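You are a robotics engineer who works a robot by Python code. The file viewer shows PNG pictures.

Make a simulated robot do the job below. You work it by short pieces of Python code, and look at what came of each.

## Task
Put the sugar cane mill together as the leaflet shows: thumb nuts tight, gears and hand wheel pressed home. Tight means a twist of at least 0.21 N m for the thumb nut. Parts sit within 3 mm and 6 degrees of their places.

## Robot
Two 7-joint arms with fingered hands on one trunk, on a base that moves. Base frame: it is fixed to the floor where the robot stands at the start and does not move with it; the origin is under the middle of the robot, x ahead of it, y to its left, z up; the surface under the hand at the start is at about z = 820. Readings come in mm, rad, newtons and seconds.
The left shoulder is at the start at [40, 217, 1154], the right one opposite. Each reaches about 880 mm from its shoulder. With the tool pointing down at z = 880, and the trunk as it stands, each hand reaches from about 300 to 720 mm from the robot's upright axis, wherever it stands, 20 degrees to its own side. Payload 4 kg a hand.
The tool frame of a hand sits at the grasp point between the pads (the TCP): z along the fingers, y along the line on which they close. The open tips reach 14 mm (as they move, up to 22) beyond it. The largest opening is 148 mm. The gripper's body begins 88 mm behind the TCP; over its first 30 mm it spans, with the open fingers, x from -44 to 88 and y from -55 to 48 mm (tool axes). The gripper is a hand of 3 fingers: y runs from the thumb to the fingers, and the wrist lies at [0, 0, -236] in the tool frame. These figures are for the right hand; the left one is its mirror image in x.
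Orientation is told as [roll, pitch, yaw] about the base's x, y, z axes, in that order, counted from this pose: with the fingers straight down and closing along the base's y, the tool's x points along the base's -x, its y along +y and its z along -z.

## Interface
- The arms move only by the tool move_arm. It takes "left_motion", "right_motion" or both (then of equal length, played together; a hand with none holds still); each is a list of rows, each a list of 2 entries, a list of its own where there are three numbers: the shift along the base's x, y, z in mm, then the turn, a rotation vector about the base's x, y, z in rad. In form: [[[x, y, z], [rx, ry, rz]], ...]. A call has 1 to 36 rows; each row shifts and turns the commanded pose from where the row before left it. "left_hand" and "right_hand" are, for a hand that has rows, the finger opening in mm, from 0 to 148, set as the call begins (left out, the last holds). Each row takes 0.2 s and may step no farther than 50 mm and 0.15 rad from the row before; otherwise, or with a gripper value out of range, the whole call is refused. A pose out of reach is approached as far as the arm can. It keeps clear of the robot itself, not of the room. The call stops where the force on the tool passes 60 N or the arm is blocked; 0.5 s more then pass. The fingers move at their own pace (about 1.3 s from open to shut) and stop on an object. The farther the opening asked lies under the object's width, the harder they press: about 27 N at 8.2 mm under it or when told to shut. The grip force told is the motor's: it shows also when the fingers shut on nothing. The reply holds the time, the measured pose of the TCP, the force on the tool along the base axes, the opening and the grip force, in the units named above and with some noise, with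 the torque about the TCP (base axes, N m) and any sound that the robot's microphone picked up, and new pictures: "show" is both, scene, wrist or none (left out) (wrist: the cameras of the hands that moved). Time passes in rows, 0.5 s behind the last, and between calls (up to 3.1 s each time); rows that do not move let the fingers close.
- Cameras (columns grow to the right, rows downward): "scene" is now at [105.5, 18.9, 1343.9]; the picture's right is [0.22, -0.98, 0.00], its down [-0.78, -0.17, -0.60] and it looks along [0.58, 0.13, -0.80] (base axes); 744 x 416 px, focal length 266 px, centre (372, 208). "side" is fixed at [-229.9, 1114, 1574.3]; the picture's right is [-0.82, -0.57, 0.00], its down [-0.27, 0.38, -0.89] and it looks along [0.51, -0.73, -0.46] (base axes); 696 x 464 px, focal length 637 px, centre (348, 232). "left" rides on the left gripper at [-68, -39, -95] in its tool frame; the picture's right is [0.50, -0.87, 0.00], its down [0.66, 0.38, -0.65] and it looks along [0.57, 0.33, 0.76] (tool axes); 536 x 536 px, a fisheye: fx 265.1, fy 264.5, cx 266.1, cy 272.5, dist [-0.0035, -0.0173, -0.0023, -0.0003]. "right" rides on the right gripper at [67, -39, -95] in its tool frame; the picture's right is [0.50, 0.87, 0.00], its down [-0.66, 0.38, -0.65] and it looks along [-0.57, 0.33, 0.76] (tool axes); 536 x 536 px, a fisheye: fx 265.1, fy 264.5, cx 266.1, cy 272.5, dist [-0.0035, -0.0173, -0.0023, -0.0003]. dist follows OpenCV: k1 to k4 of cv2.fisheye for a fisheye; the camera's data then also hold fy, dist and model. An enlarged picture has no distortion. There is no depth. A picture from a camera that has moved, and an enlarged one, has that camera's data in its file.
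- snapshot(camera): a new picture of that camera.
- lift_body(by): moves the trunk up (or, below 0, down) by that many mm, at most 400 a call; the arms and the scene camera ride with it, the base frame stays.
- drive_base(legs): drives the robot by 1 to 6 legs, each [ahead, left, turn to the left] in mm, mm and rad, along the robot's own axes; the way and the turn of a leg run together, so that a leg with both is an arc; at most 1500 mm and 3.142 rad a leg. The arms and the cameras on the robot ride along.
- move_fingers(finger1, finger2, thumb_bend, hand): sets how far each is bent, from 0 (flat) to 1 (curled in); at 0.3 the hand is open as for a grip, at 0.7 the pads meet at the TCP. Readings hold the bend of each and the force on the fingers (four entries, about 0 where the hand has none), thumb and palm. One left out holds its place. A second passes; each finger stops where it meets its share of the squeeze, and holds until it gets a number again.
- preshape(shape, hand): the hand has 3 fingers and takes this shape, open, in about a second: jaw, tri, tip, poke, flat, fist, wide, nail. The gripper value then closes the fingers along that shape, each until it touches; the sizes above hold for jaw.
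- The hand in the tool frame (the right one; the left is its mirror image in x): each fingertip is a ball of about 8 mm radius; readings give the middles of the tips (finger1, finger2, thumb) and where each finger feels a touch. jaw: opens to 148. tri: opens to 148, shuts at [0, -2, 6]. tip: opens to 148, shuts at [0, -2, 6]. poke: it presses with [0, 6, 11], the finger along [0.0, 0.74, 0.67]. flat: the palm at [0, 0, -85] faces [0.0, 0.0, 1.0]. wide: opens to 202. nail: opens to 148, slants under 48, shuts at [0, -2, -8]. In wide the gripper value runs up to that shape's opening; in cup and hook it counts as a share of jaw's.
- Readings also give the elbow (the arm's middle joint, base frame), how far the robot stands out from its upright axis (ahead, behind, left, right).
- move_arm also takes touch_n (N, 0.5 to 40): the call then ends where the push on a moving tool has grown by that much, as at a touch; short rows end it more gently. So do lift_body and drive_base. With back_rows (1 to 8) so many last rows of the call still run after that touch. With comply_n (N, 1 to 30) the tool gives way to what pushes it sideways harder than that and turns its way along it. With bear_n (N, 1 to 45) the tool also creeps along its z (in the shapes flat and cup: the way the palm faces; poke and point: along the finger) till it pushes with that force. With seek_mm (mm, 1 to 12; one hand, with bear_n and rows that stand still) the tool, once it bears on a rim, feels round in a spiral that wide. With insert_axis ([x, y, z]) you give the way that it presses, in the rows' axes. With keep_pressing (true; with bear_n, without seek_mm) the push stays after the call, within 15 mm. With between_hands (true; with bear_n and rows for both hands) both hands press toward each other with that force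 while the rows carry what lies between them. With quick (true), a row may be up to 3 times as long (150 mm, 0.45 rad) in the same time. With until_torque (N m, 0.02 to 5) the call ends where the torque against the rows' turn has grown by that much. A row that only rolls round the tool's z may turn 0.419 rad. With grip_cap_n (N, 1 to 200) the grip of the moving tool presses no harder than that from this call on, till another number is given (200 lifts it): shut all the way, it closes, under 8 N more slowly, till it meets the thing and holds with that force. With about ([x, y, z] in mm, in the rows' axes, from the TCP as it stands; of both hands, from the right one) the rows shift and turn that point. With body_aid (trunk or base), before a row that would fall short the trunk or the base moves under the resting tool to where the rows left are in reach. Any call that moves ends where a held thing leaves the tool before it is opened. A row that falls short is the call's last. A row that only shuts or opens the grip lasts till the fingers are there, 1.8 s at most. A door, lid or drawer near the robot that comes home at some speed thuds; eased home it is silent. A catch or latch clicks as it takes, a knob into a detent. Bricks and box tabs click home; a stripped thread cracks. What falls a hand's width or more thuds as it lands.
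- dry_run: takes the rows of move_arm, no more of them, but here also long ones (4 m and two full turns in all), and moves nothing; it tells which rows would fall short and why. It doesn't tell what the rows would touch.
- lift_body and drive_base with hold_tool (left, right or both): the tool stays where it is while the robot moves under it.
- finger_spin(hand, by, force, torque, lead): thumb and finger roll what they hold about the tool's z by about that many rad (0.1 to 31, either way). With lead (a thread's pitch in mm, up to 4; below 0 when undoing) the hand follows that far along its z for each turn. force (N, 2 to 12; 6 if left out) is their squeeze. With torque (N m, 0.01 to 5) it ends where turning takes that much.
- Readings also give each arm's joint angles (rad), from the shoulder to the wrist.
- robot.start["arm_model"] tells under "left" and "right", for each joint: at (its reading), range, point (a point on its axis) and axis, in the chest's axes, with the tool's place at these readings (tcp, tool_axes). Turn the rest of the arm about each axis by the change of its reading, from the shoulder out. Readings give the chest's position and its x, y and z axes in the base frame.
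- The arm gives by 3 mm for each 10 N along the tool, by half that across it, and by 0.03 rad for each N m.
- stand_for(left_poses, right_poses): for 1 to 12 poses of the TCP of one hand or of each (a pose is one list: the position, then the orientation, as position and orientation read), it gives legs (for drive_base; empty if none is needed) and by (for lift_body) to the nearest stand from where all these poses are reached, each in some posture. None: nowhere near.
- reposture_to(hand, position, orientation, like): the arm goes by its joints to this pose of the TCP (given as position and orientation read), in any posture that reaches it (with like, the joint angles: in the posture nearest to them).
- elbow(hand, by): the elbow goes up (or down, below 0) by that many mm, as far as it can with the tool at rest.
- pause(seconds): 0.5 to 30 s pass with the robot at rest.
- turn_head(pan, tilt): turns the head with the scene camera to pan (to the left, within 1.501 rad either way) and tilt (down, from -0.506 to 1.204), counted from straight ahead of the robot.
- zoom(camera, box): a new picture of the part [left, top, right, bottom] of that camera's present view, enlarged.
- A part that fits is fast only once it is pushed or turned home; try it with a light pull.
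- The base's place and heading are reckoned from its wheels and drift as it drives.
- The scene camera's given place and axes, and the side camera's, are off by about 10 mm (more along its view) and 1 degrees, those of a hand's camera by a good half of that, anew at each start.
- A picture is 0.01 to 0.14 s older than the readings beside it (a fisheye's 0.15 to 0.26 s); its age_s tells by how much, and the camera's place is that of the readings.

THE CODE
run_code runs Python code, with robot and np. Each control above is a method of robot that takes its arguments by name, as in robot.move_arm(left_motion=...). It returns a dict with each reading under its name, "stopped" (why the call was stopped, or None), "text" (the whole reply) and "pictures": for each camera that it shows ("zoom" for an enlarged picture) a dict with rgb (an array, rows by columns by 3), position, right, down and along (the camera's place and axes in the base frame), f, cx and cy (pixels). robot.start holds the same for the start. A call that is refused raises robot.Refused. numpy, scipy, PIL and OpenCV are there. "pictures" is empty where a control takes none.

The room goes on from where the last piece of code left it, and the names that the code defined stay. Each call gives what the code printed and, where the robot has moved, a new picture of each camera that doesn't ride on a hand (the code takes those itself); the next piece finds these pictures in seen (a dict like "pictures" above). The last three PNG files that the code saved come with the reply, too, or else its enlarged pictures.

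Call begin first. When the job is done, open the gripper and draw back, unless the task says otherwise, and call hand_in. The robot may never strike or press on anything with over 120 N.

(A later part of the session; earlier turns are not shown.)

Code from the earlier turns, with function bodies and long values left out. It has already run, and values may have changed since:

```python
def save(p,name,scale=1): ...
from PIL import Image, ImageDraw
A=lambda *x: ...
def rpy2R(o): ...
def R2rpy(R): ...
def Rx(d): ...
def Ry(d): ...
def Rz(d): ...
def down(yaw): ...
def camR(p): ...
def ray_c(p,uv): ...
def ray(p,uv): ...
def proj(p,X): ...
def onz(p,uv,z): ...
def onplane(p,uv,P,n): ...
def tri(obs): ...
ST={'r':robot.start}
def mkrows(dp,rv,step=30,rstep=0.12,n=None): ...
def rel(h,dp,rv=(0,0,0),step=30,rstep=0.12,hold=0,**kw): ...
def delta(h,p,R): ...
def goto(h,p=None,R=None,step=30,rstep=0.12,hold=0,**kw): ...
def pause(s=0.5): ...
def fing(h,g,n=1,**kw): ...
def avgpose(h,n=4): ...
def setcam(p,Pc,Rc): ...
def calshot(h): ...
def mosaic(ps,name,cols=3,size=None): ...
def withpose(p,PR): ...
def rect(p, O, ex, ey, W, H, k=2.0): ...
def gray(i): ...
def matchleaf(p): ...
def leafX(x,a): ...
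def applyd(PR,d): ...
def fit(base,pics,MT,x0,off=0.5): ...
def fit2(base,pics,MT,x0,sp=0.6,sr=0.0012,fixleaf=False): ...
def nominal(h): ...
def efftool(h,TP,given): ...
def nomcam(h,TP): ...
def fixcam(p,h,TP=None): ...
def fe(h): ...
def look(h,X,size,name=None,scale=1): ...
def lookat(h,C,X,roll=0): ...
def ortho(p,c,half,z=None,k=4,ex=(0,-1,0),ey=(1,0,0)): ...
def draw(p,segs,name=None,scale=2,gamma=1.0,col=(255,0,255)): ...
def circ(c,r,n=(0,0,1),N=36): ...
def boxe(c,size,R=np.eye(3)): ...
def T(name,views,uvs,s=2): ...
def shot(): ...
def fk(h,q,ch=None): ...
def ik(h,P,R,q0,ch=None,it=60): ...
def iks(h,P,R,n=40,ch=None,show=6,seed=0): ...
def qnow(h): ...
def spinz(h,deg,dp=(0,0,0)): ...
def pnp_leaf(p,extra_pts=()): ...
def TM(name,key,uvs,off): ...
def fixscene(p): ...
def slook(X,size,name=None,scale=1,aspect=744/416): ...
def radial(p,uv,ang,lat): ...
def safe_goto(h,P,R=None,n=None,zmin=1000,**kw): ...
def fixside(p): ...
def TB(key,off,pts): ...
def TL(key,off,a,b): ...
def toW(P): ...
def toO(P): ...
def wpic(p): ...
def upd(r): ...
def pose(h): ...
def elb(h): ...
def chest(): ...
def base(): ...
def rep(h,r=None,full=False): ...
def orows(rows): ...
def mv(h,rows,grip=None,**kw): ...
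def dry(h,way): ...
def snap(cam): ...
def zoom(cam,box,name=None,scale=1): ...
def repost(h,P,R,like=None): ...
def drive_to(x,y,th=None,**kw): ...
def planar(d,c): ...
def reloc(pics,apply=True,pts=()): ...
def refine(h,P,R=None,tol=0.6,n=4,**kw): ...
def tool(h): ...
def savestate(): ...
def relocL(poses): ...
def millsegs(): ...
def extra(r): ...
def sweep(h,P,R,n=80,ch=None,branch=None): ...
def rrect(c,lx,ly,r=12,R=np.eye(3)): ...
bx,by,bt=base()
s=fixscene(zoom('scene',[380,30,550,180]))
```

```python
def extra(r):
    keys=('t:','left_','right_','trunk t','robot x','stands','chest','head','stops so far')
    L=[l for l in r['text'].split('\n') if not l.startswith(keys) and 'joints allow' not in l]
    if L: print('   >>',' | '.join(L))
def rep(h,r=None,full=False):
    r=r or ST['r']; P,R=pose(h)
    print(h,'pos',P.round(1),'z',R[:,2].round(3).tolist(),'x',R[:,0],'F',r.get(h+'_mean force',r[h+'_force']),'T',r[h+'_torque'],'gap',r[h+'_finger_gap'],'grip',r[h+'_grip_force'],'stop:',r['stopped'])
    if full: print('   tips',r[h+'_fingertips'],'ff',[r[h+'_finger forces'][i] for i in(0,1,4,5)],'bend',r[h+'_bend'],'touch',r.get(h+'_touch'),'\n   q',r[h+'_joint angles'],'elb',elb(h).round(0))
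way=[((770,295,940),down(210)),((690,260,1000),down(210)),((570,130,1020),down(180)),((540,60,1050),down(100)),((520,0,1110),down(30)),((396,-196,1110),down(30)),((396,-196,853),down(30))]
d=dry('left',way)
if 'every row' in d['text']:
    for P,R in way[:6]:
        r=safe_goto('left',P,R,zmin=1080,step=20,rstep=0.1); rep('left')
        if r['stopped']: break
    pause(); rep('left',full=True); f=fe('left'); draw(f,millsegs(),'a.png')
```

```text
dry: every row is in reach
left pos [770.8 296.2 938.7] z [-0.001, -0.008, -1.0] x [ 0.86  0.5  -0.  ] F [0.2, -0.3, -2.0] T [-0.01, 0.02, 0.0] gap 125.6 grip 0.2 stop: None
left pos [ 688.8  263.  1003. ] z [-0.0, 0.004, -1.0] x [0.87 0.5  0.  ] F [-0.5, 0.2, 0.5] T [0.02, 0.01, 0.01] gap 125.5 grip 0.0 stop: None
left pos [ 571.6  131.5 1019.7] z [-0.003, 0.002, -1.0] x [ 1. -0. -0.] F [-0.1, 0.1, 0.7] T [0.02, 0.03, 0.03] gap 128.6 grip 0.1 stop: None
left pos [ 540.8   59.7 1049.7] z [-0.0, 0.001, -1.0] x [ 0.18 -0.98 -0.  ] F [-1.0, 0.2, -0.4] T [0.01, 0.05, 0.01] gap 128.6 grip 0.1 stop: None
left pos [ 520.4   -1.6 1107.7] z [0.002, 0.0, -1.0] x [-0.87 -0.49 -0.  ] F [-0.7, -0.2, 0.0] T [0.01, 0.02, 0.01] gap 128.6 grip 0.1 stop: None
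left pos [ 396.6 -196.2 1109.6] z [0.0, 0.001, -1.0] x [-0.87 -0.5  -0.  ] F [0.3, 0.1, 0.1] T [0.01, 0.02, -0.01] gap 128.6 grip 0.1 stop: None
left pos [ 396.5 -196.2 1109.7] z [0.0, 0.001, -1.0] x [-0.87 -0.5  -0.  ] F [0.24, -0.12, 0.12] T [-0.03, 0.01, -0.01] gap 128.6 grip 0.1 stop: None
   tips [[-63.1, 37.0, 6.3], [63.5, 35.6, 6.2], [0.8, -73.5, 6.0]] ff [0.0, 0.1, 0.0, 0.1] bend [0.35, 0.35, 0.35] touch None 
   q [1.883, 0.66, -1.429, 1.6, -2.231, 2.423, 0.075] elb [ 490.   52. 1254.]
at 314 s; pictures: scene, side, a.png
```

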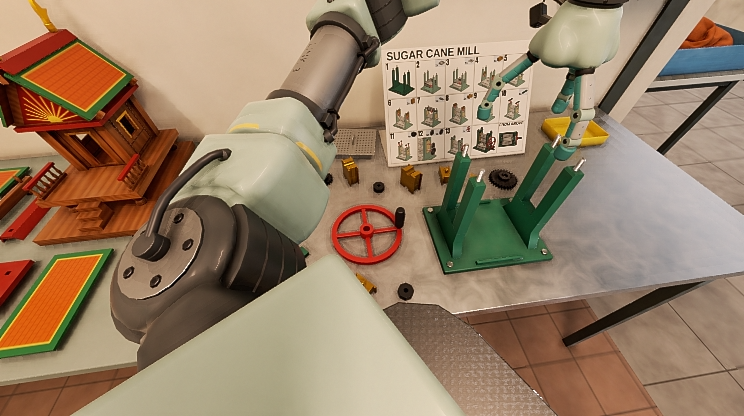

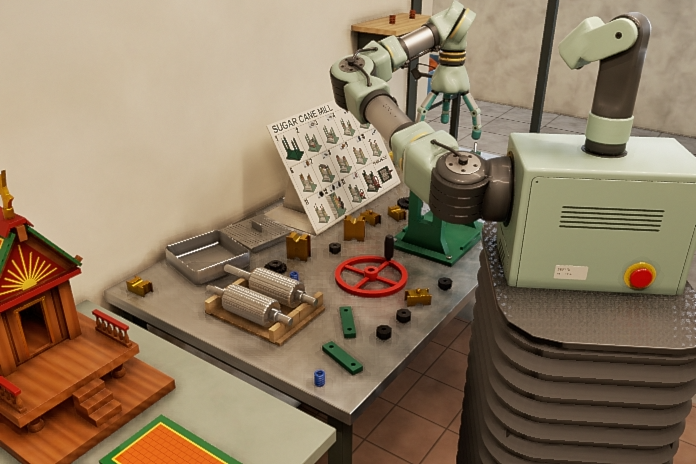

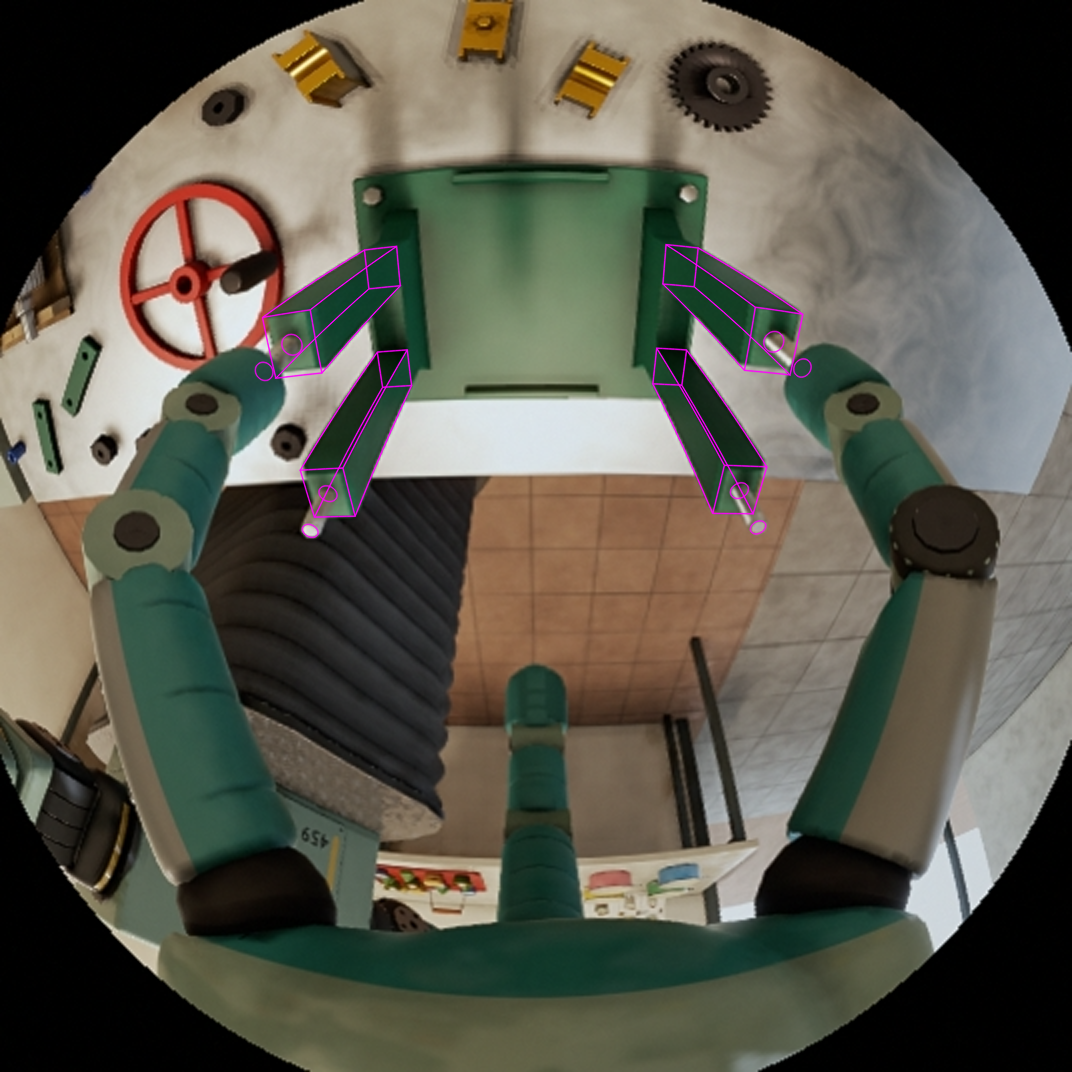

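```python
p=fixside(zoom('side',[110,190,310,330],'a.png',2))
print(ST['r']['text'])
```

```text
t: 314.4
left_position: [395.7, -199.8, 1109.7]
left_orientation: [0.001, -0.001, 0.512]
left_force: [1.2, 1.1, -0.7]
left_mean force: [0.24, -0.12, 0.12]
left_torque: [-0.03, 0.01, -0.01]
left_finger_gap: 128.6
left_grip_force: 0.1
left_shape: jaw
left_bend: [0.35, 0.35, 0.35]
left_finger forces: [0.0, 0.1, 0.0, 0.0, 0.0, 0.1]
left_fingertips: [[-63.1, 37.0, 6.3], [63.5, 35.6, 6.2], [0.8, -73.5, 6.0]]
left_joint angles: [1.883, 0.66, -1.429, 1.6, -2.231, 2.423, 0.075]
left_elbow: [491.4, 47.3, 1253.6]
right_position: [-224.5, -408.1, 1167.9]
right_orientation: [-0.002, 0.001, -1.056]
right_force: [-0.1, -0.1, 0.6]
right_mean force: [0.26, 0.24, 0.25]
right_torque: [0.05, -0.03, 0.05]
right_finger_gap: 147.9
right_grip_force: 0.1
right_shape: jaw
right_bend: [0.3, 0.3, 0.3]
right_finger forces: [0.0, 0.1, 0.0, 0.1, 0.1, 0.0]
right_fingertips: [[70.6, 41.7, 6.5], [-71.2, 40.9, 6.3], [-0.2, -81.6, 6.6]]
right_joint angles: [2.594, 1.154, -2.093, 1.724, -2.119, 2.512, 1.121]
right_elbow: [-433.2, -256.1, 1294.2]
trunk travel left (down, up): [-325.0, 180.0]
robot x, y, heading: [-32.4, 136.0, -1.056]
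stands out: [584.0, 276.0, 488.0, 614.0]
chest position: [-32.2, 128.4, 1153.7]
chest axes: [[0.4896, -0.872, -0.0039], [0.872, 0.4896, 0.0008], [0.0012, -0.0038, 1.0]]
head pan, tilt: [0.902, 0.85]
stops so far: 1
at 314 s; pictures: a.png
```

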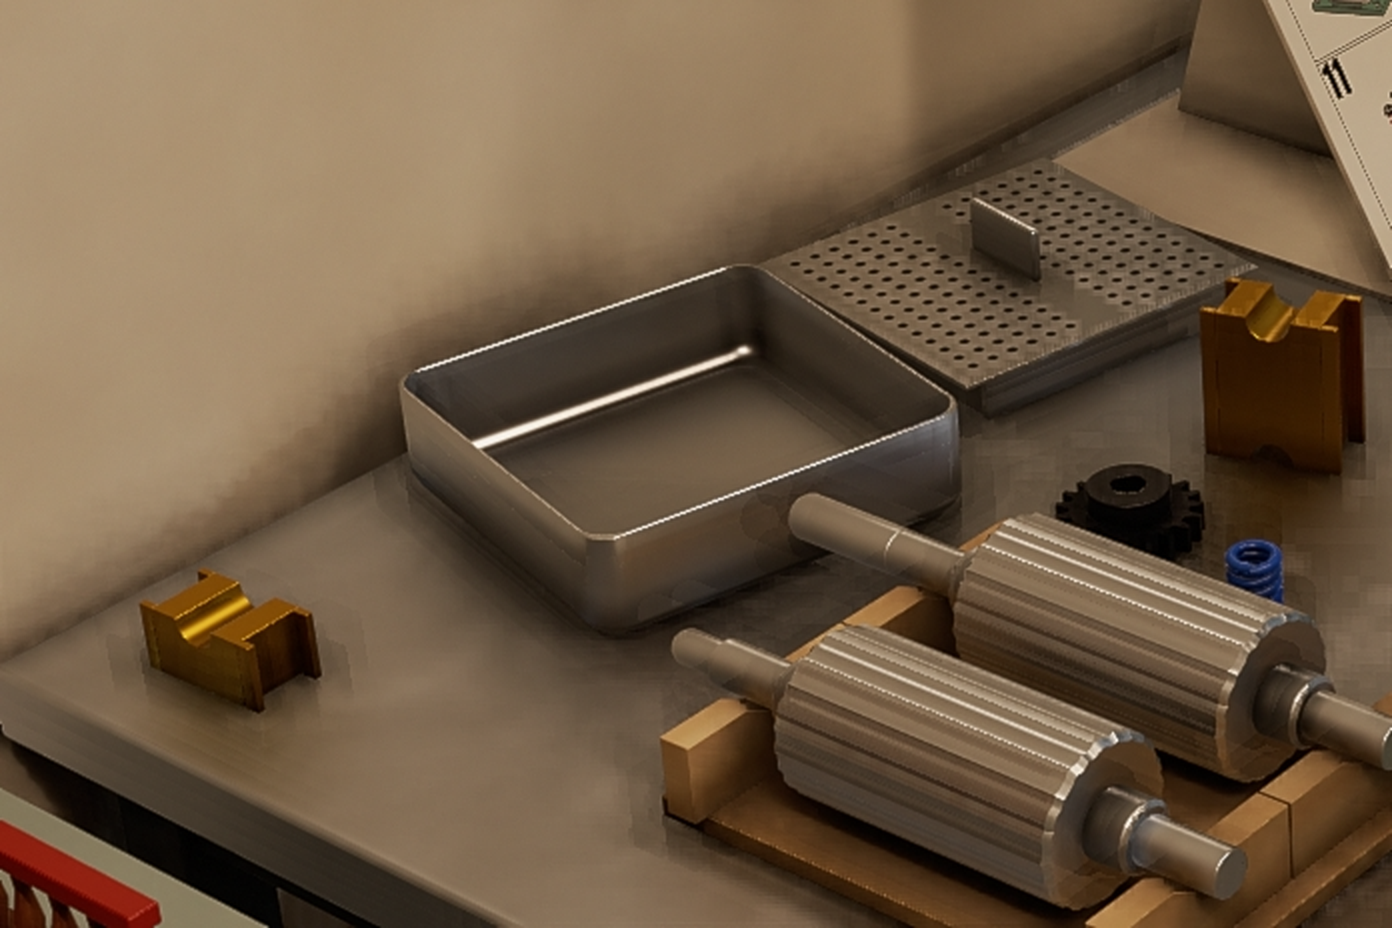

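```python
way=[((520,0,1110),down(90)),((600,130,1020),down(150)),((740,220,950),Ry(-10)@down(200))]
d=dry('left',way)
fing('left',120)
for P,R in way:
    r=safe_goto('left',P,R,zmin=1080)
pause(); rep('left',full=True); f=fe('left')
Image.fromarray(ortho(f,(782,230,860),100,k=5)).save('a.png'); save(f,'b.png',2)
```

```text
dry: every row is in reach
left pos [738.9 219.  949.6] z [0.175, -0.002, -0.985] x [0.93 0.34 0.16] F [-0.17, -0.01, 0.24] T [0.0, 0.02, 0.0] gap 117.3 grip 0.1 stop: None
   tips [[-57.9, 34.0, 6.6], [59.3, 34.4, 5.1], [0.7, -67.8, 5.9]] ff [0.1, 0.1, 0.1, 0.0] bend [0.38, 0.38, 0.39] touch None 
   q [1.909, 1.691, -1.745, 1.445, -2.393, 1.951, 2.07] elb [ 484.  398. 1142.]
at 327 s; pictures: scene, side, a.png, b.png
```

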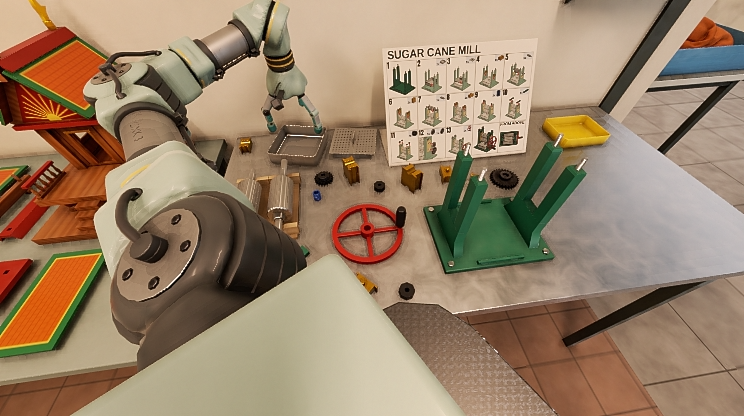

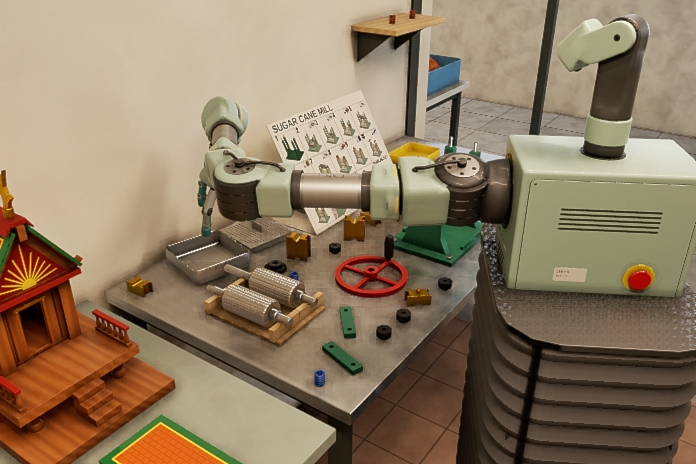

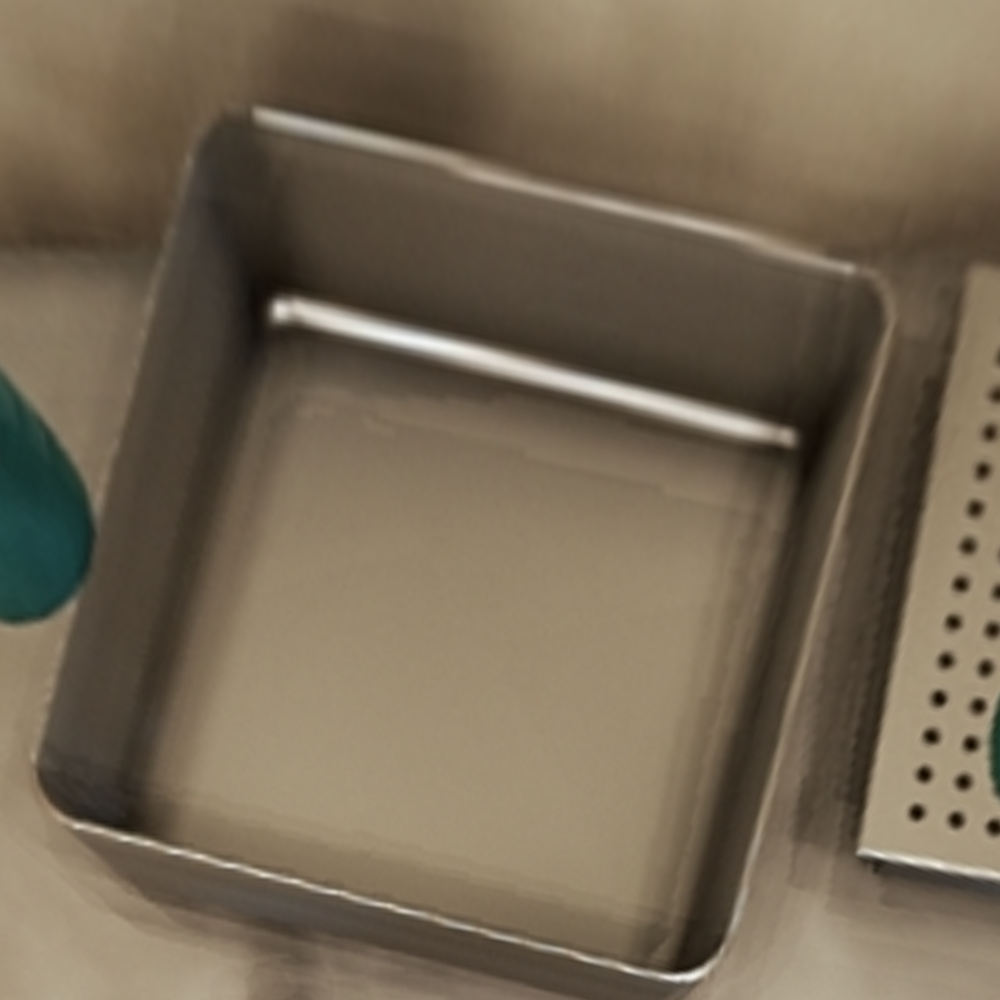

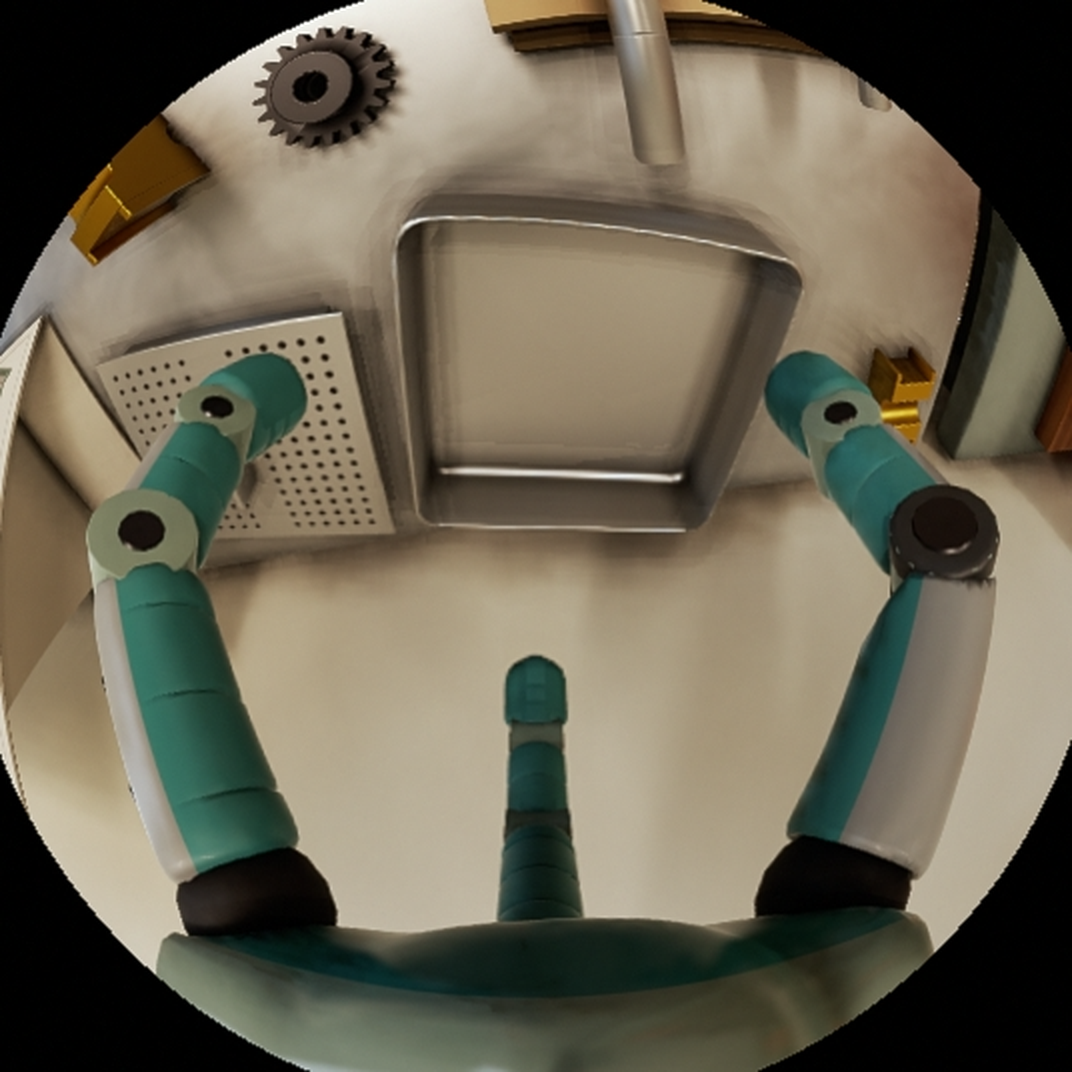

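```python
for uv in [(343,313),(393,533),(97,364)]: print('sieve',onz(f,A(uv)/2,841))
tc=A(772.6,236.5,0); ty=-14.4
def traypt(u,v,z,tc,ty): return A(tc)*A(1,1,0)+Rz(ty)@A(u,v,0)+A(0,0,z)
# thumb inside (+x): tool y = -x ; wall sits about 2.5 mm toward the thumb from the TCP
Pp=traypt(-73.6-2.5,-40,853,tc,ty); Rp=down(90+ty); print(Pp)
fing('left',24)
d=dry('left',[(Pp+A(0,0,60),Rp),(Pp,Rp)])
safe_goto('left',Pp+A(0,0,50),Rp,zmin=1080); refine('left',Pp+A(0,0,30),Rp)
r=goto('left',Pp,Rp,step=8,touch_n=3); rep('left',full=True)
r=fing('left',0); pause(); rep('left',full=True)
save(fe('left'),'a.png',2)
```

```text
sieve [718.99 150.82 841.  ]
sieve [849.06 123.78 841.  ]
sieve [693.52  17.67 841.  ]
[688.94 216.68 853.  ]
dry: every row is in reach
   refine 3 [ 1.04 -0.4  -0.85] [-0.22  0.09 -0.06]
left pos [691.  217.  853.2] z [-0.001, -0.005, -1.0] x [-0.25 -0.97  0.  ] F [0.4, 0.0, -0.6] T [0.01, 0.01, 0.01] gap 24.2 grip 0.0 stop: None
   tips [[-17.1, 9.4, 6.4], [16.7, 10.1, 5.6], [-0.7, -20.0, 5.1]] ff [0.1, 0.0, 0.0, 0.0] bend [0.64, 0.64, 0.64] touch None 
   q [1.52, 1.688, -1.735, 1.468, -2.021, 1.616, 0.094] elb [ 483.  399. 1149.]
left pos [690.2 216.2 852.8] z [0.001, -0.002, -1.0] x [-0.25 -0.97  0.  ] F [0.23, -0.27, 0.04] T [0.0, -0.01, 0.01] gap 3.4 grip 26.7 stop: None
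   tips [[-5.8, 5.3, 4.3], [4.4, 4.1, 4.6], [0.0, -7.7, 5.1]] ff [0.0, 0.0, 25.9, 0.1] bend [0.71, 0.71, 0.69] touch [None, None, [-0.4, -4.4, 4.8]] 
   q [1.518, 1.688, -1.735, 1.471, -2.021, 1.613, 0.099] elb [ 482.  400. 1150.]
at 347 s; pictures: scene, side, a.png
```

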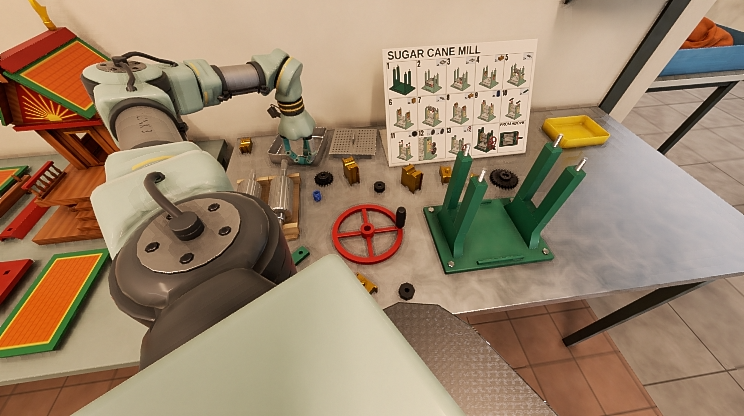

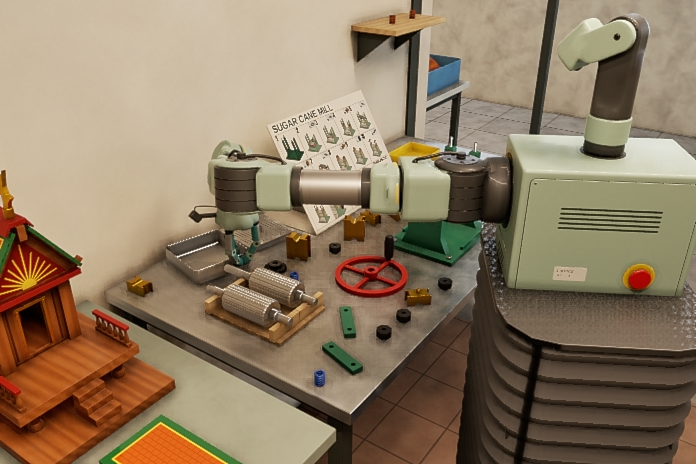

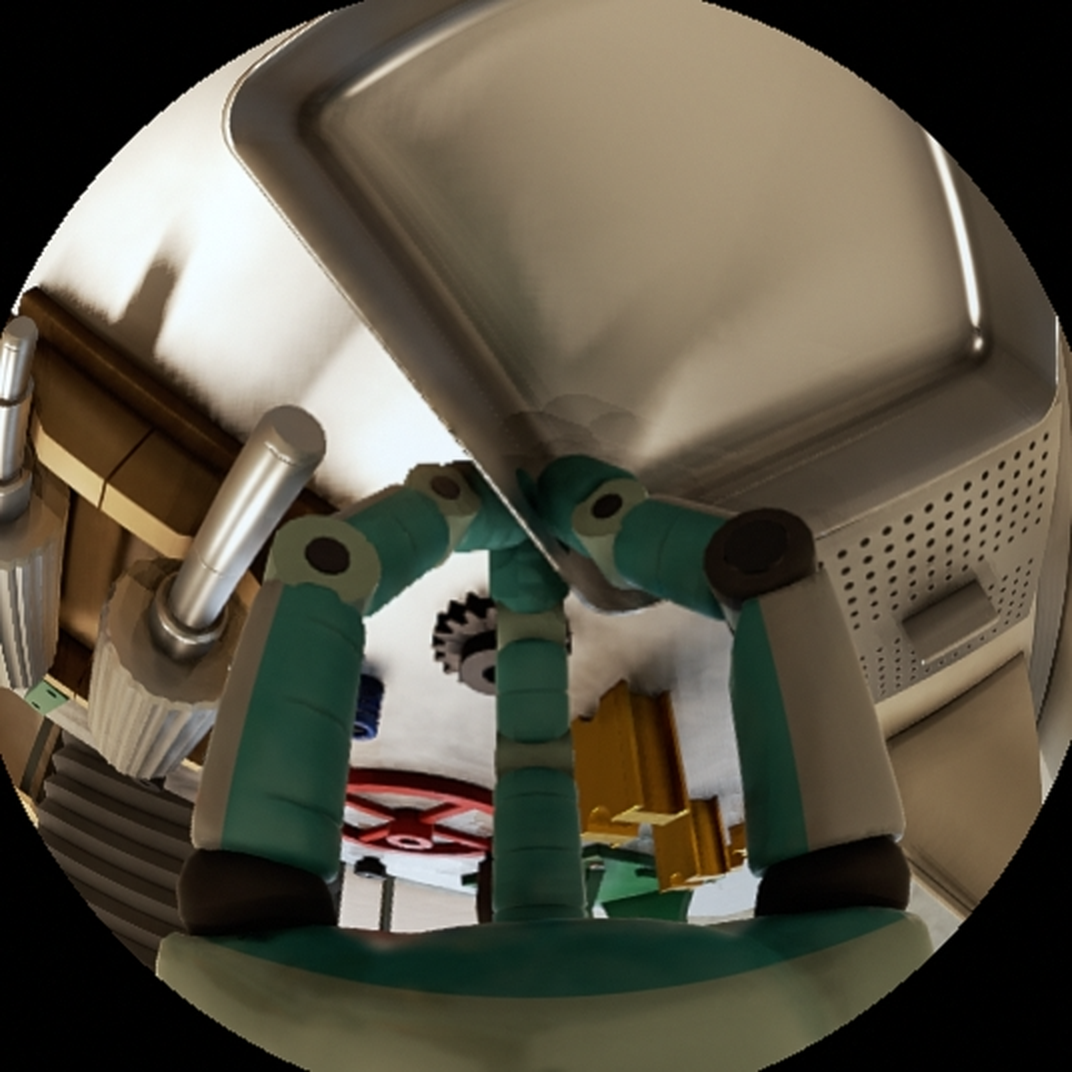

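```python
tc2=A(783,241,0); ty2=6
Pn=traypt(-73.6-2.5,-40,854,tc2,ty2); print(Pn)
goto('left',Pn,down(90+ty2),step=4,rstep=0.05); pause(); rep('left',full=True)
f=fe('left'); draw(f,[rrect(tc2+A(0,0,860),149.2,145.4,R=Rz(ty2))],'a.png')
p=slook((780,230,850),110,'b.png',2)
```

```text
[711.5  193.26 854.  ]
left pos [711.9 192.5 854.4] z [0.002, 0.0, -1.0] x [ 0.1  -0.99  0.  ] F [0.13, -0.46, 0.07] T [0.02, 0.03, -0.01] gap 3.3 grip 26.8 stop: None
   tips [[-6.4, 4.9, 4.1], [3.3, 4.9, 4.3], [0.0, -7.7, 5.1]] ff [0.0, 0.0, 25.5, 0.0] bend [0.71, 0.71, 0.69] touch [None, None, [-0.7, -4.3, 4.9]] 
   q [1.504, 1.597, -1.716, 1.358, -2.012, 1.628, 0.419] elb [ 498.  368. 1149.]
at 350 s; pictures: scene, side, a.png, b.png
```

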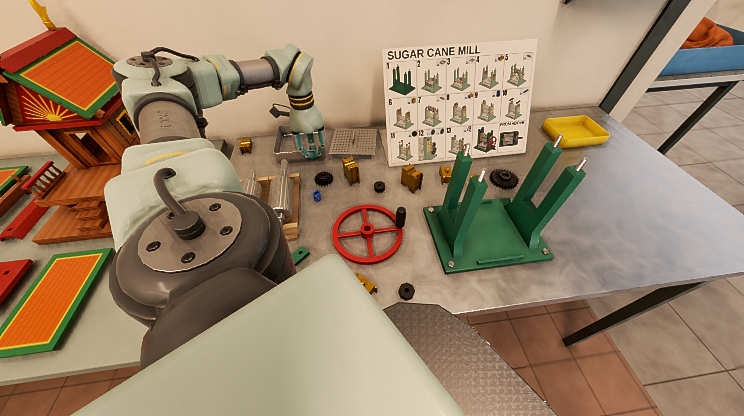

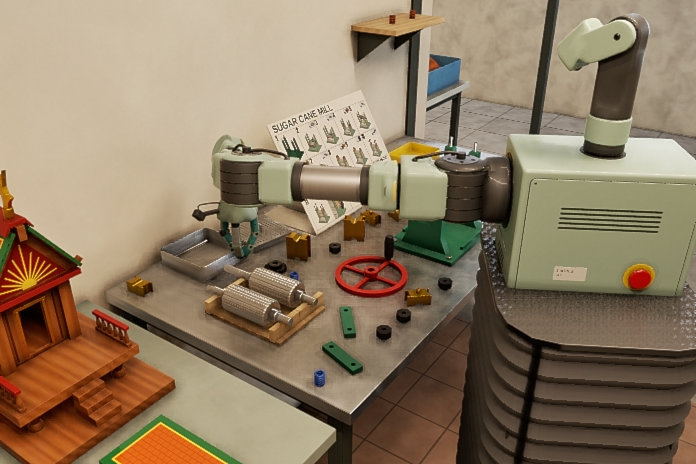

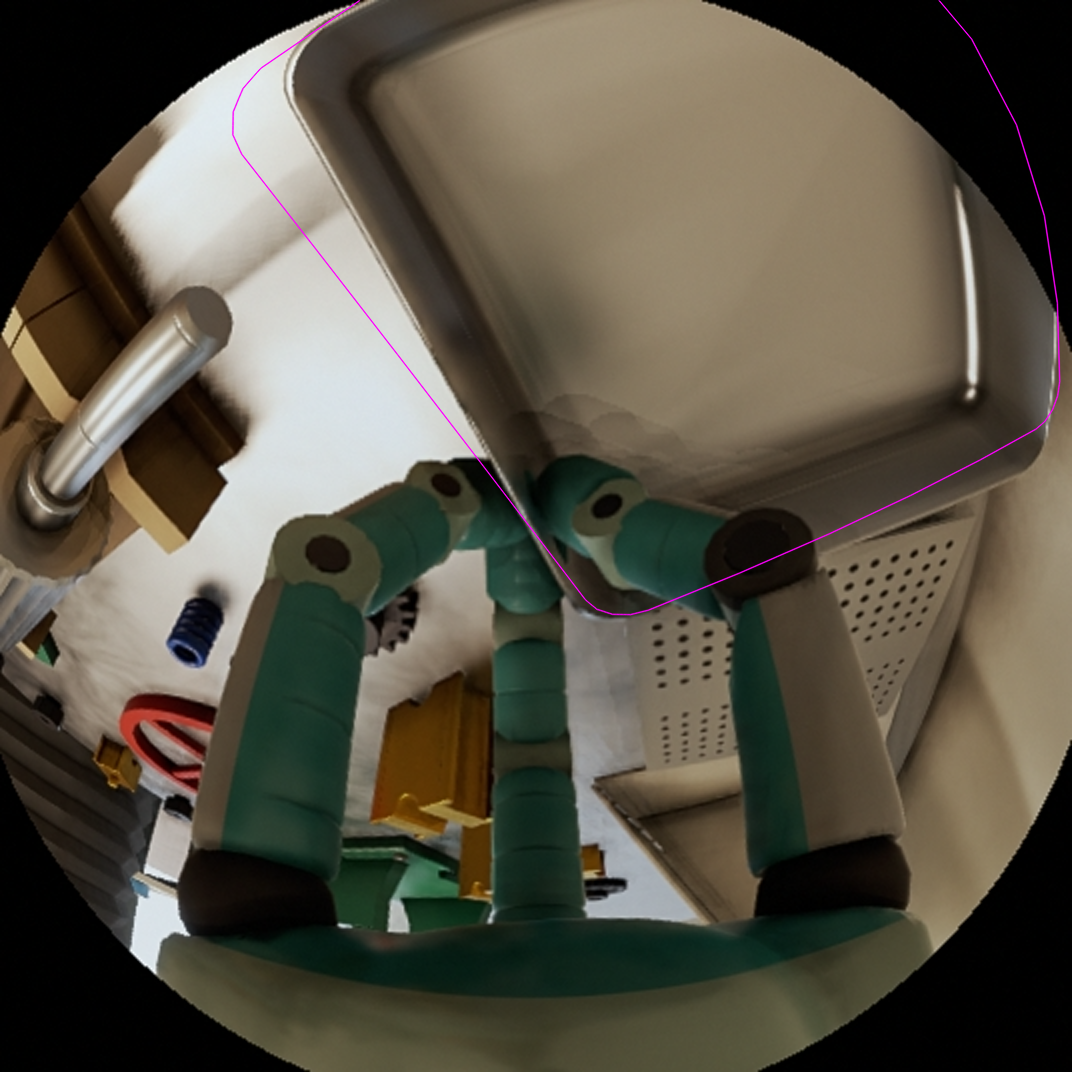

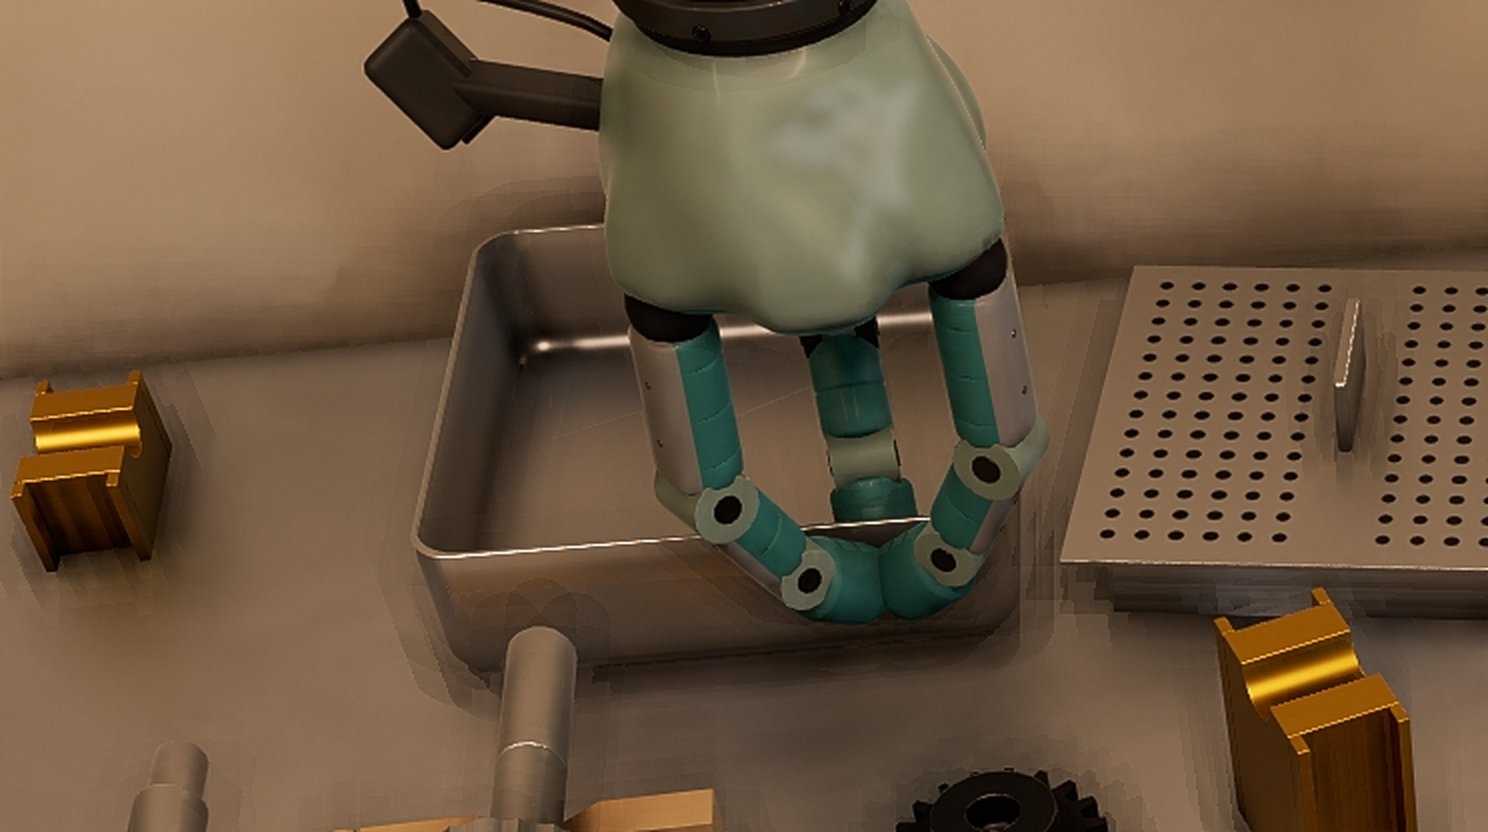

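```python
fing('left',24); rel('left',(0,0,70),step=15)
Rt=Ry(-25)@down(-90)
d=dry('left',[((700,233,930),down(0)),((700,233,930),down(-80)),((690,233,900),Rt),((707,233,850),Rt)])
safe_goto('left',(710,233,930),down(0),zmin=1080); safe_goto('left',(720,233,930),down(-70),zmin=1080); fing('left',100); pause(); rep('left',full=True)
f=fe('left'); Image.fromarray(ortho(f,(782,233,860),100,k=5)).save('a.png')
```

```text
dry: every row is in reach
left pos [718.8 232.4 929.7] z [-0.003, 0.001, -1.0] x [-0.34  0.94  0.  ] F [0.14, 0.06, -0.28] T [0.03, -0.02, -0.03] gap 100.3 grip 0.1 stop: None
   tips [[-50.1, 29.0, 6.2], [49.6, 28.3, 5.8], [-0.1, -57.1, 6.4]] ff [0.0, 0.1, 0.0, 0.0] bend [0.43, 0.43, 0.43] touch None 
   q [1.253, 1.669, -1.239, 1.321, -2.178, 1.944, -2.719] elb [ 486.  390. 1158.]
at 364 s; pictures: scene, side, a.png
```

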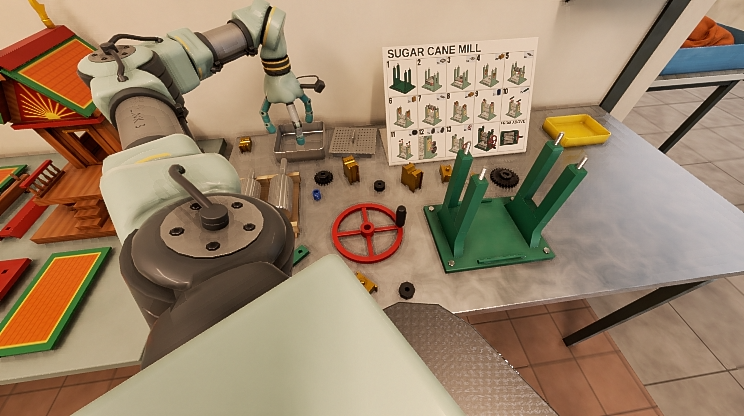

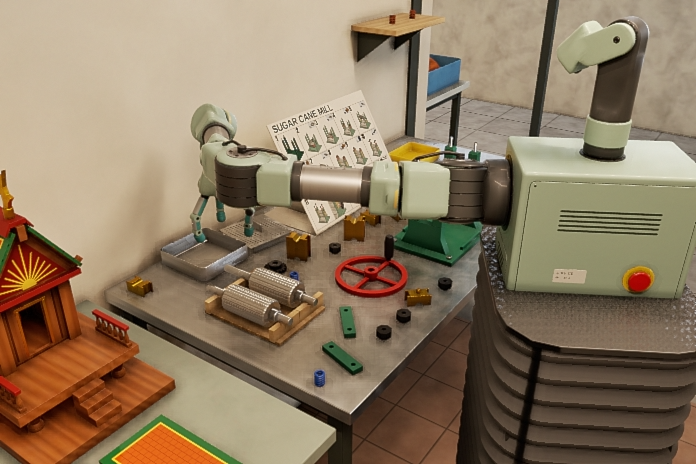

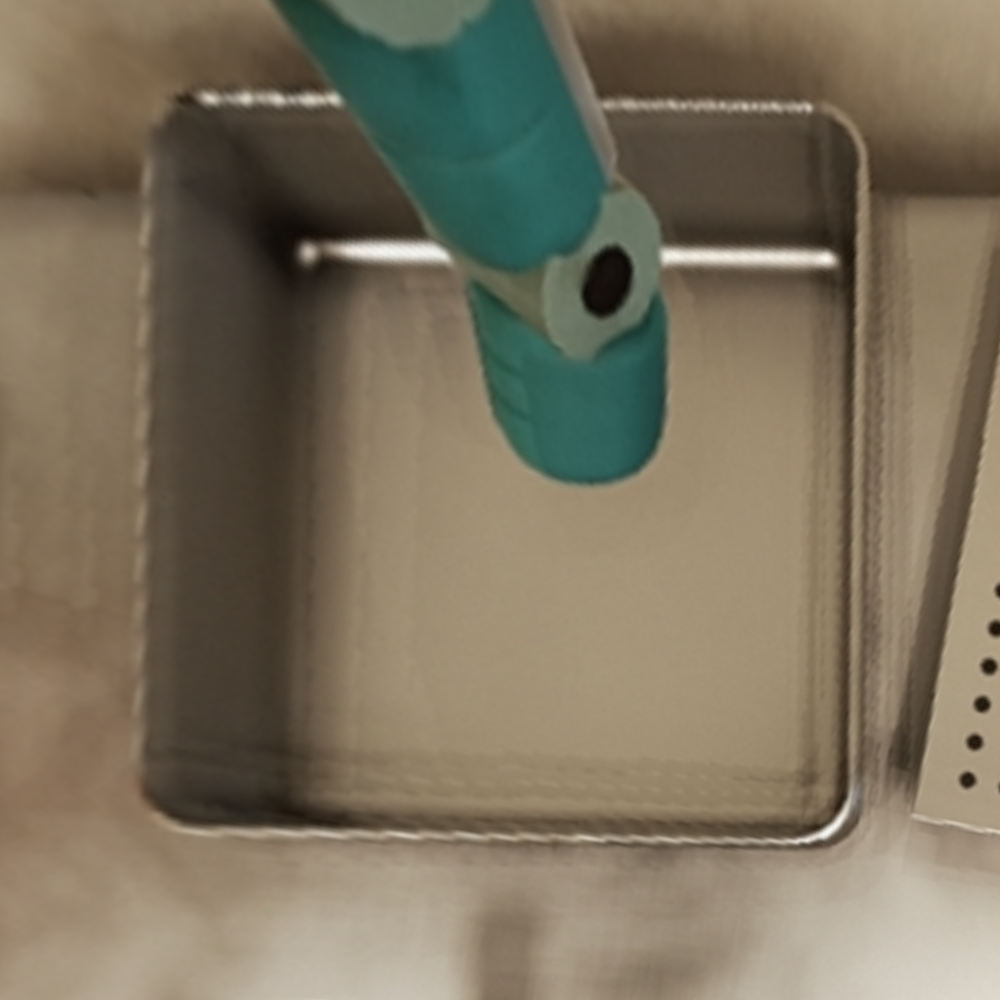

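```python
def mf(h,f1=None,f2=None,th=None,show=True):
    kw={k:float(v) for k,v in dict(finger1=f1,finger2=f2,thumb_bend=th).items() if v is not None}
    r=upd(robot.move_fingers(hand=h,**kw)); extra(r)
    if show: print('  fingers',r[h+'_fingertips'],r[h+'_bend'],r[h+'_finger forces'],r.get(h+'_touch'),'grip',r[h+'_grip_force'])
    return r
Rt=Rz(-1.2)@Ry(-25)@down(-90)
safe_goto('left',(705,232.6,905),Rt,zmin=1080); rep('left',full=True)
for b in [(0.5,0.5,0.8),(0.5,0.5,0.75),(0.6,0.6,0.7),(0.68,0.68,0.5),(0.64,0.64,0.6)]:
    mf('left',*b)
```

```text
left pos [705.2 233.  905. ] z [0.421, -0.009, -0.907] x [ 0.02  1.   -0.  ] F [0.3, -0.2, 0.7] T [0.0, -0.01, -0.03] gap 100.3 grip 0.1 stop: None
   tips [[-50.1, 29.0, 6.2], [49.6, 28.3, 5.8], [-0.1, -57.1, 6.4]] ff [0.0, 0.0, 0.1, 0.0] bend [0.43, 0.43, 0.43] touch None 
   q [1.279, 1.897, -1.477, 1.881, -2.328, 1.367, -2.386] elb [ 440.  456. 1176.]
  fingers [[-39.4, 22.7, 6.2], [38.4, 22.0, 6.0], [0.0, 9.1, -4.6]] [0.5, 0.5, 0.81] [0.0, 0.0, 0.0, 0.1, 0.1, 0.0] None grip 0.1
  fingers [[-39.4, 22.7, 6.2], [38.4, 22.0, 6.0], [0.5, 6.0, -6.7]] [0.5, 0.5, 0.78] [0.0, 0.1, 0.0, 0.0, 0.1, 0.1] None grip 0.1
  fingers [[-22.8, 13.1, 6.0], [23.0, 13.2, 5.7], [0.4, -7.1, 4.9]] [0.6, 0.6, 0.7] [0.0, 0.0, 0.0, 0.0, 0.0, 0.0] None grip 0.0
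  fingers [[-11.8, 6.6, 4.9], [10.5, 5.5, 6.5], [-0.2, -43.1, 5.8]] [0.68, 0.68, 0.5] [0.0, 0.0, 0.0, 0.0, 0.0, 0.0] None grip 0.0
  fingers [[-16.2, 9.3, 5.6], [16.8, 9.9, 6.4], [-0.3, -26.5, 6.0]] [0.64, 0.64, 0.6] [0.0, 0.1, 0.1, 0.0, 0.1, 0.1] None grip 0.0
at 372 s; pictures: scene, side
```

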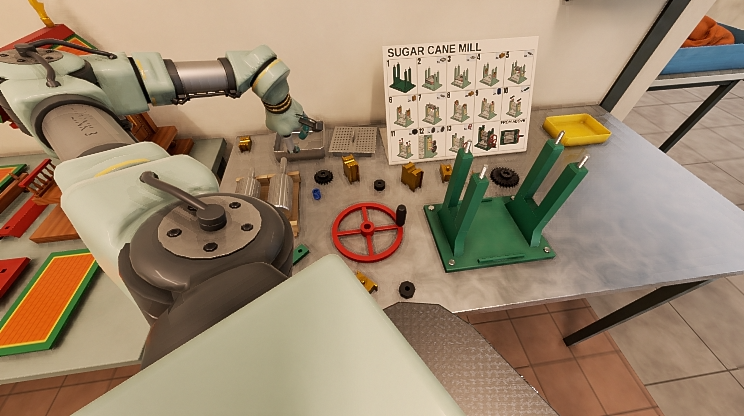

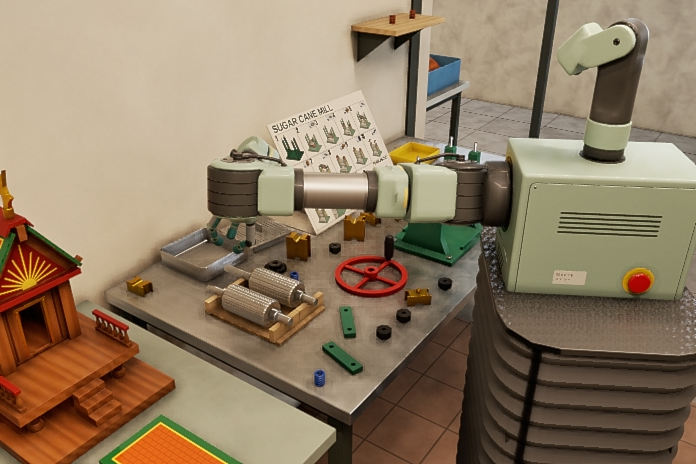

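```python
Pg=A(712.6,232.6,848)
refine('left',Pg+A(4,0,35),Rt)
r=goto('left',Pg+A(4,0,0),Rt,step=8,touch_n=3); refine('left',Pg,Rt,tol=1.0,n=2); rep('left',full=True)
mf('left',th=0.75); pause(); rep('left',full=True)
p=slook((760,230,850),90); q=fe('left')
rel('left',(0,0,20),step=4); pause(1); rep('left',full=True)
p2=slook((760,230,850),90); q2=fe('left')
mosaic([p,p2,q,q2],'a.png',2)
```

```text
refine 1 [ 0.35 -0.46 -0.03] [ 0.06 -0.09 -0.01]
   refine 1 [ 0.59  1.17 -0.47] [ 0.08 -0.26 -0.06]
left pos [711.4 230.9 848.5] z [0.425, -0.008, -0.905] x [0.02 1.   0.  ] F [0.32, -0.31, 0.24] T [0.0, 0.02, 0.0] gap 24.8 grip 0.1 stop: None
   tips [[-16.2, 9.3, 5.6], [16.6, 9.7, 6.4], [-0.3, -26.5, 6.0]] ff [0.4, 0.2, 0.1, 0.0] bend [0.64, 0.64, 0.6] touch [[-17.6, 2.7, 1.8], None, None] 
   q [1.253, 1.831, -1.66, 1.815, -2.351, 1.14, -2.215] elb [ 453.  440. 1172.]
  fingers [[-17.0, 12.9, 5.4], [16.8, 13.0, 6.3], [-0.2, 0.0, 3.8]] [0.63, 0.63, 0.72] [10.5, 10.4, 0.0, 0.0, 20.3, 0.0] [[-18.6, 9.9, 1.0], [20.6, 9.1, 3.2], [0.6, 3.7, 4.4]] grip 20.4
left pos [711.4 231.1 848. ] z [0.421, -0.007, -0.907] x [0.02 1.   0.  ] F [0.42, -0.16, 0.24] T [0.06, 0.14, -0.05] gap 7.0 grip 20.3 stop: None
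   tips [[-16.4, 12.0, 5.5], [16.8, 13.0, 6.3], [-0.3, -0.7, 3.5]] ff [10.5, 10.5, 20.1, 0.1] bend [0.63, 0.63, 0.72] touch [[-18.7, 7.9, 0.9], [18.8, 9.1, 1.5], [0.3, 3.8, 4.8]] 
   q [1.251, 1.827, -1.658, 1.812, -2.347, 1.143, -2.222] elb [ 453.  440. 1172.]
left pos [709.9 231.4 866.6] z [0.421, -0.008, -0.907] x [ 0.02  1.   -0.  ] F [0.09, 0.11, -2.3] T [0.0, 0.15, 0.01] gap 7.0 grip 21.3 stop: None
   tips [[-16.4, 12.0, 5.5], [17.7, 12.4, 6.9], [-0.3, -0.7, 3.5]] ff [10.8, 10.4, 21.0, 0.0] bend [0.63, 0.63, 0.72] touch [[-19.4, 8.0, 1.1], [20.0, 8.4, 0.4], [-0.5, 3.2, 5.4]] 
   q [1.244, 1.85, -1.59, 1.834, -2.334, 1.204, -2.271] elb [ 452.  445. 1175.]
at 383 s; pictures: scene, side, a.png
```

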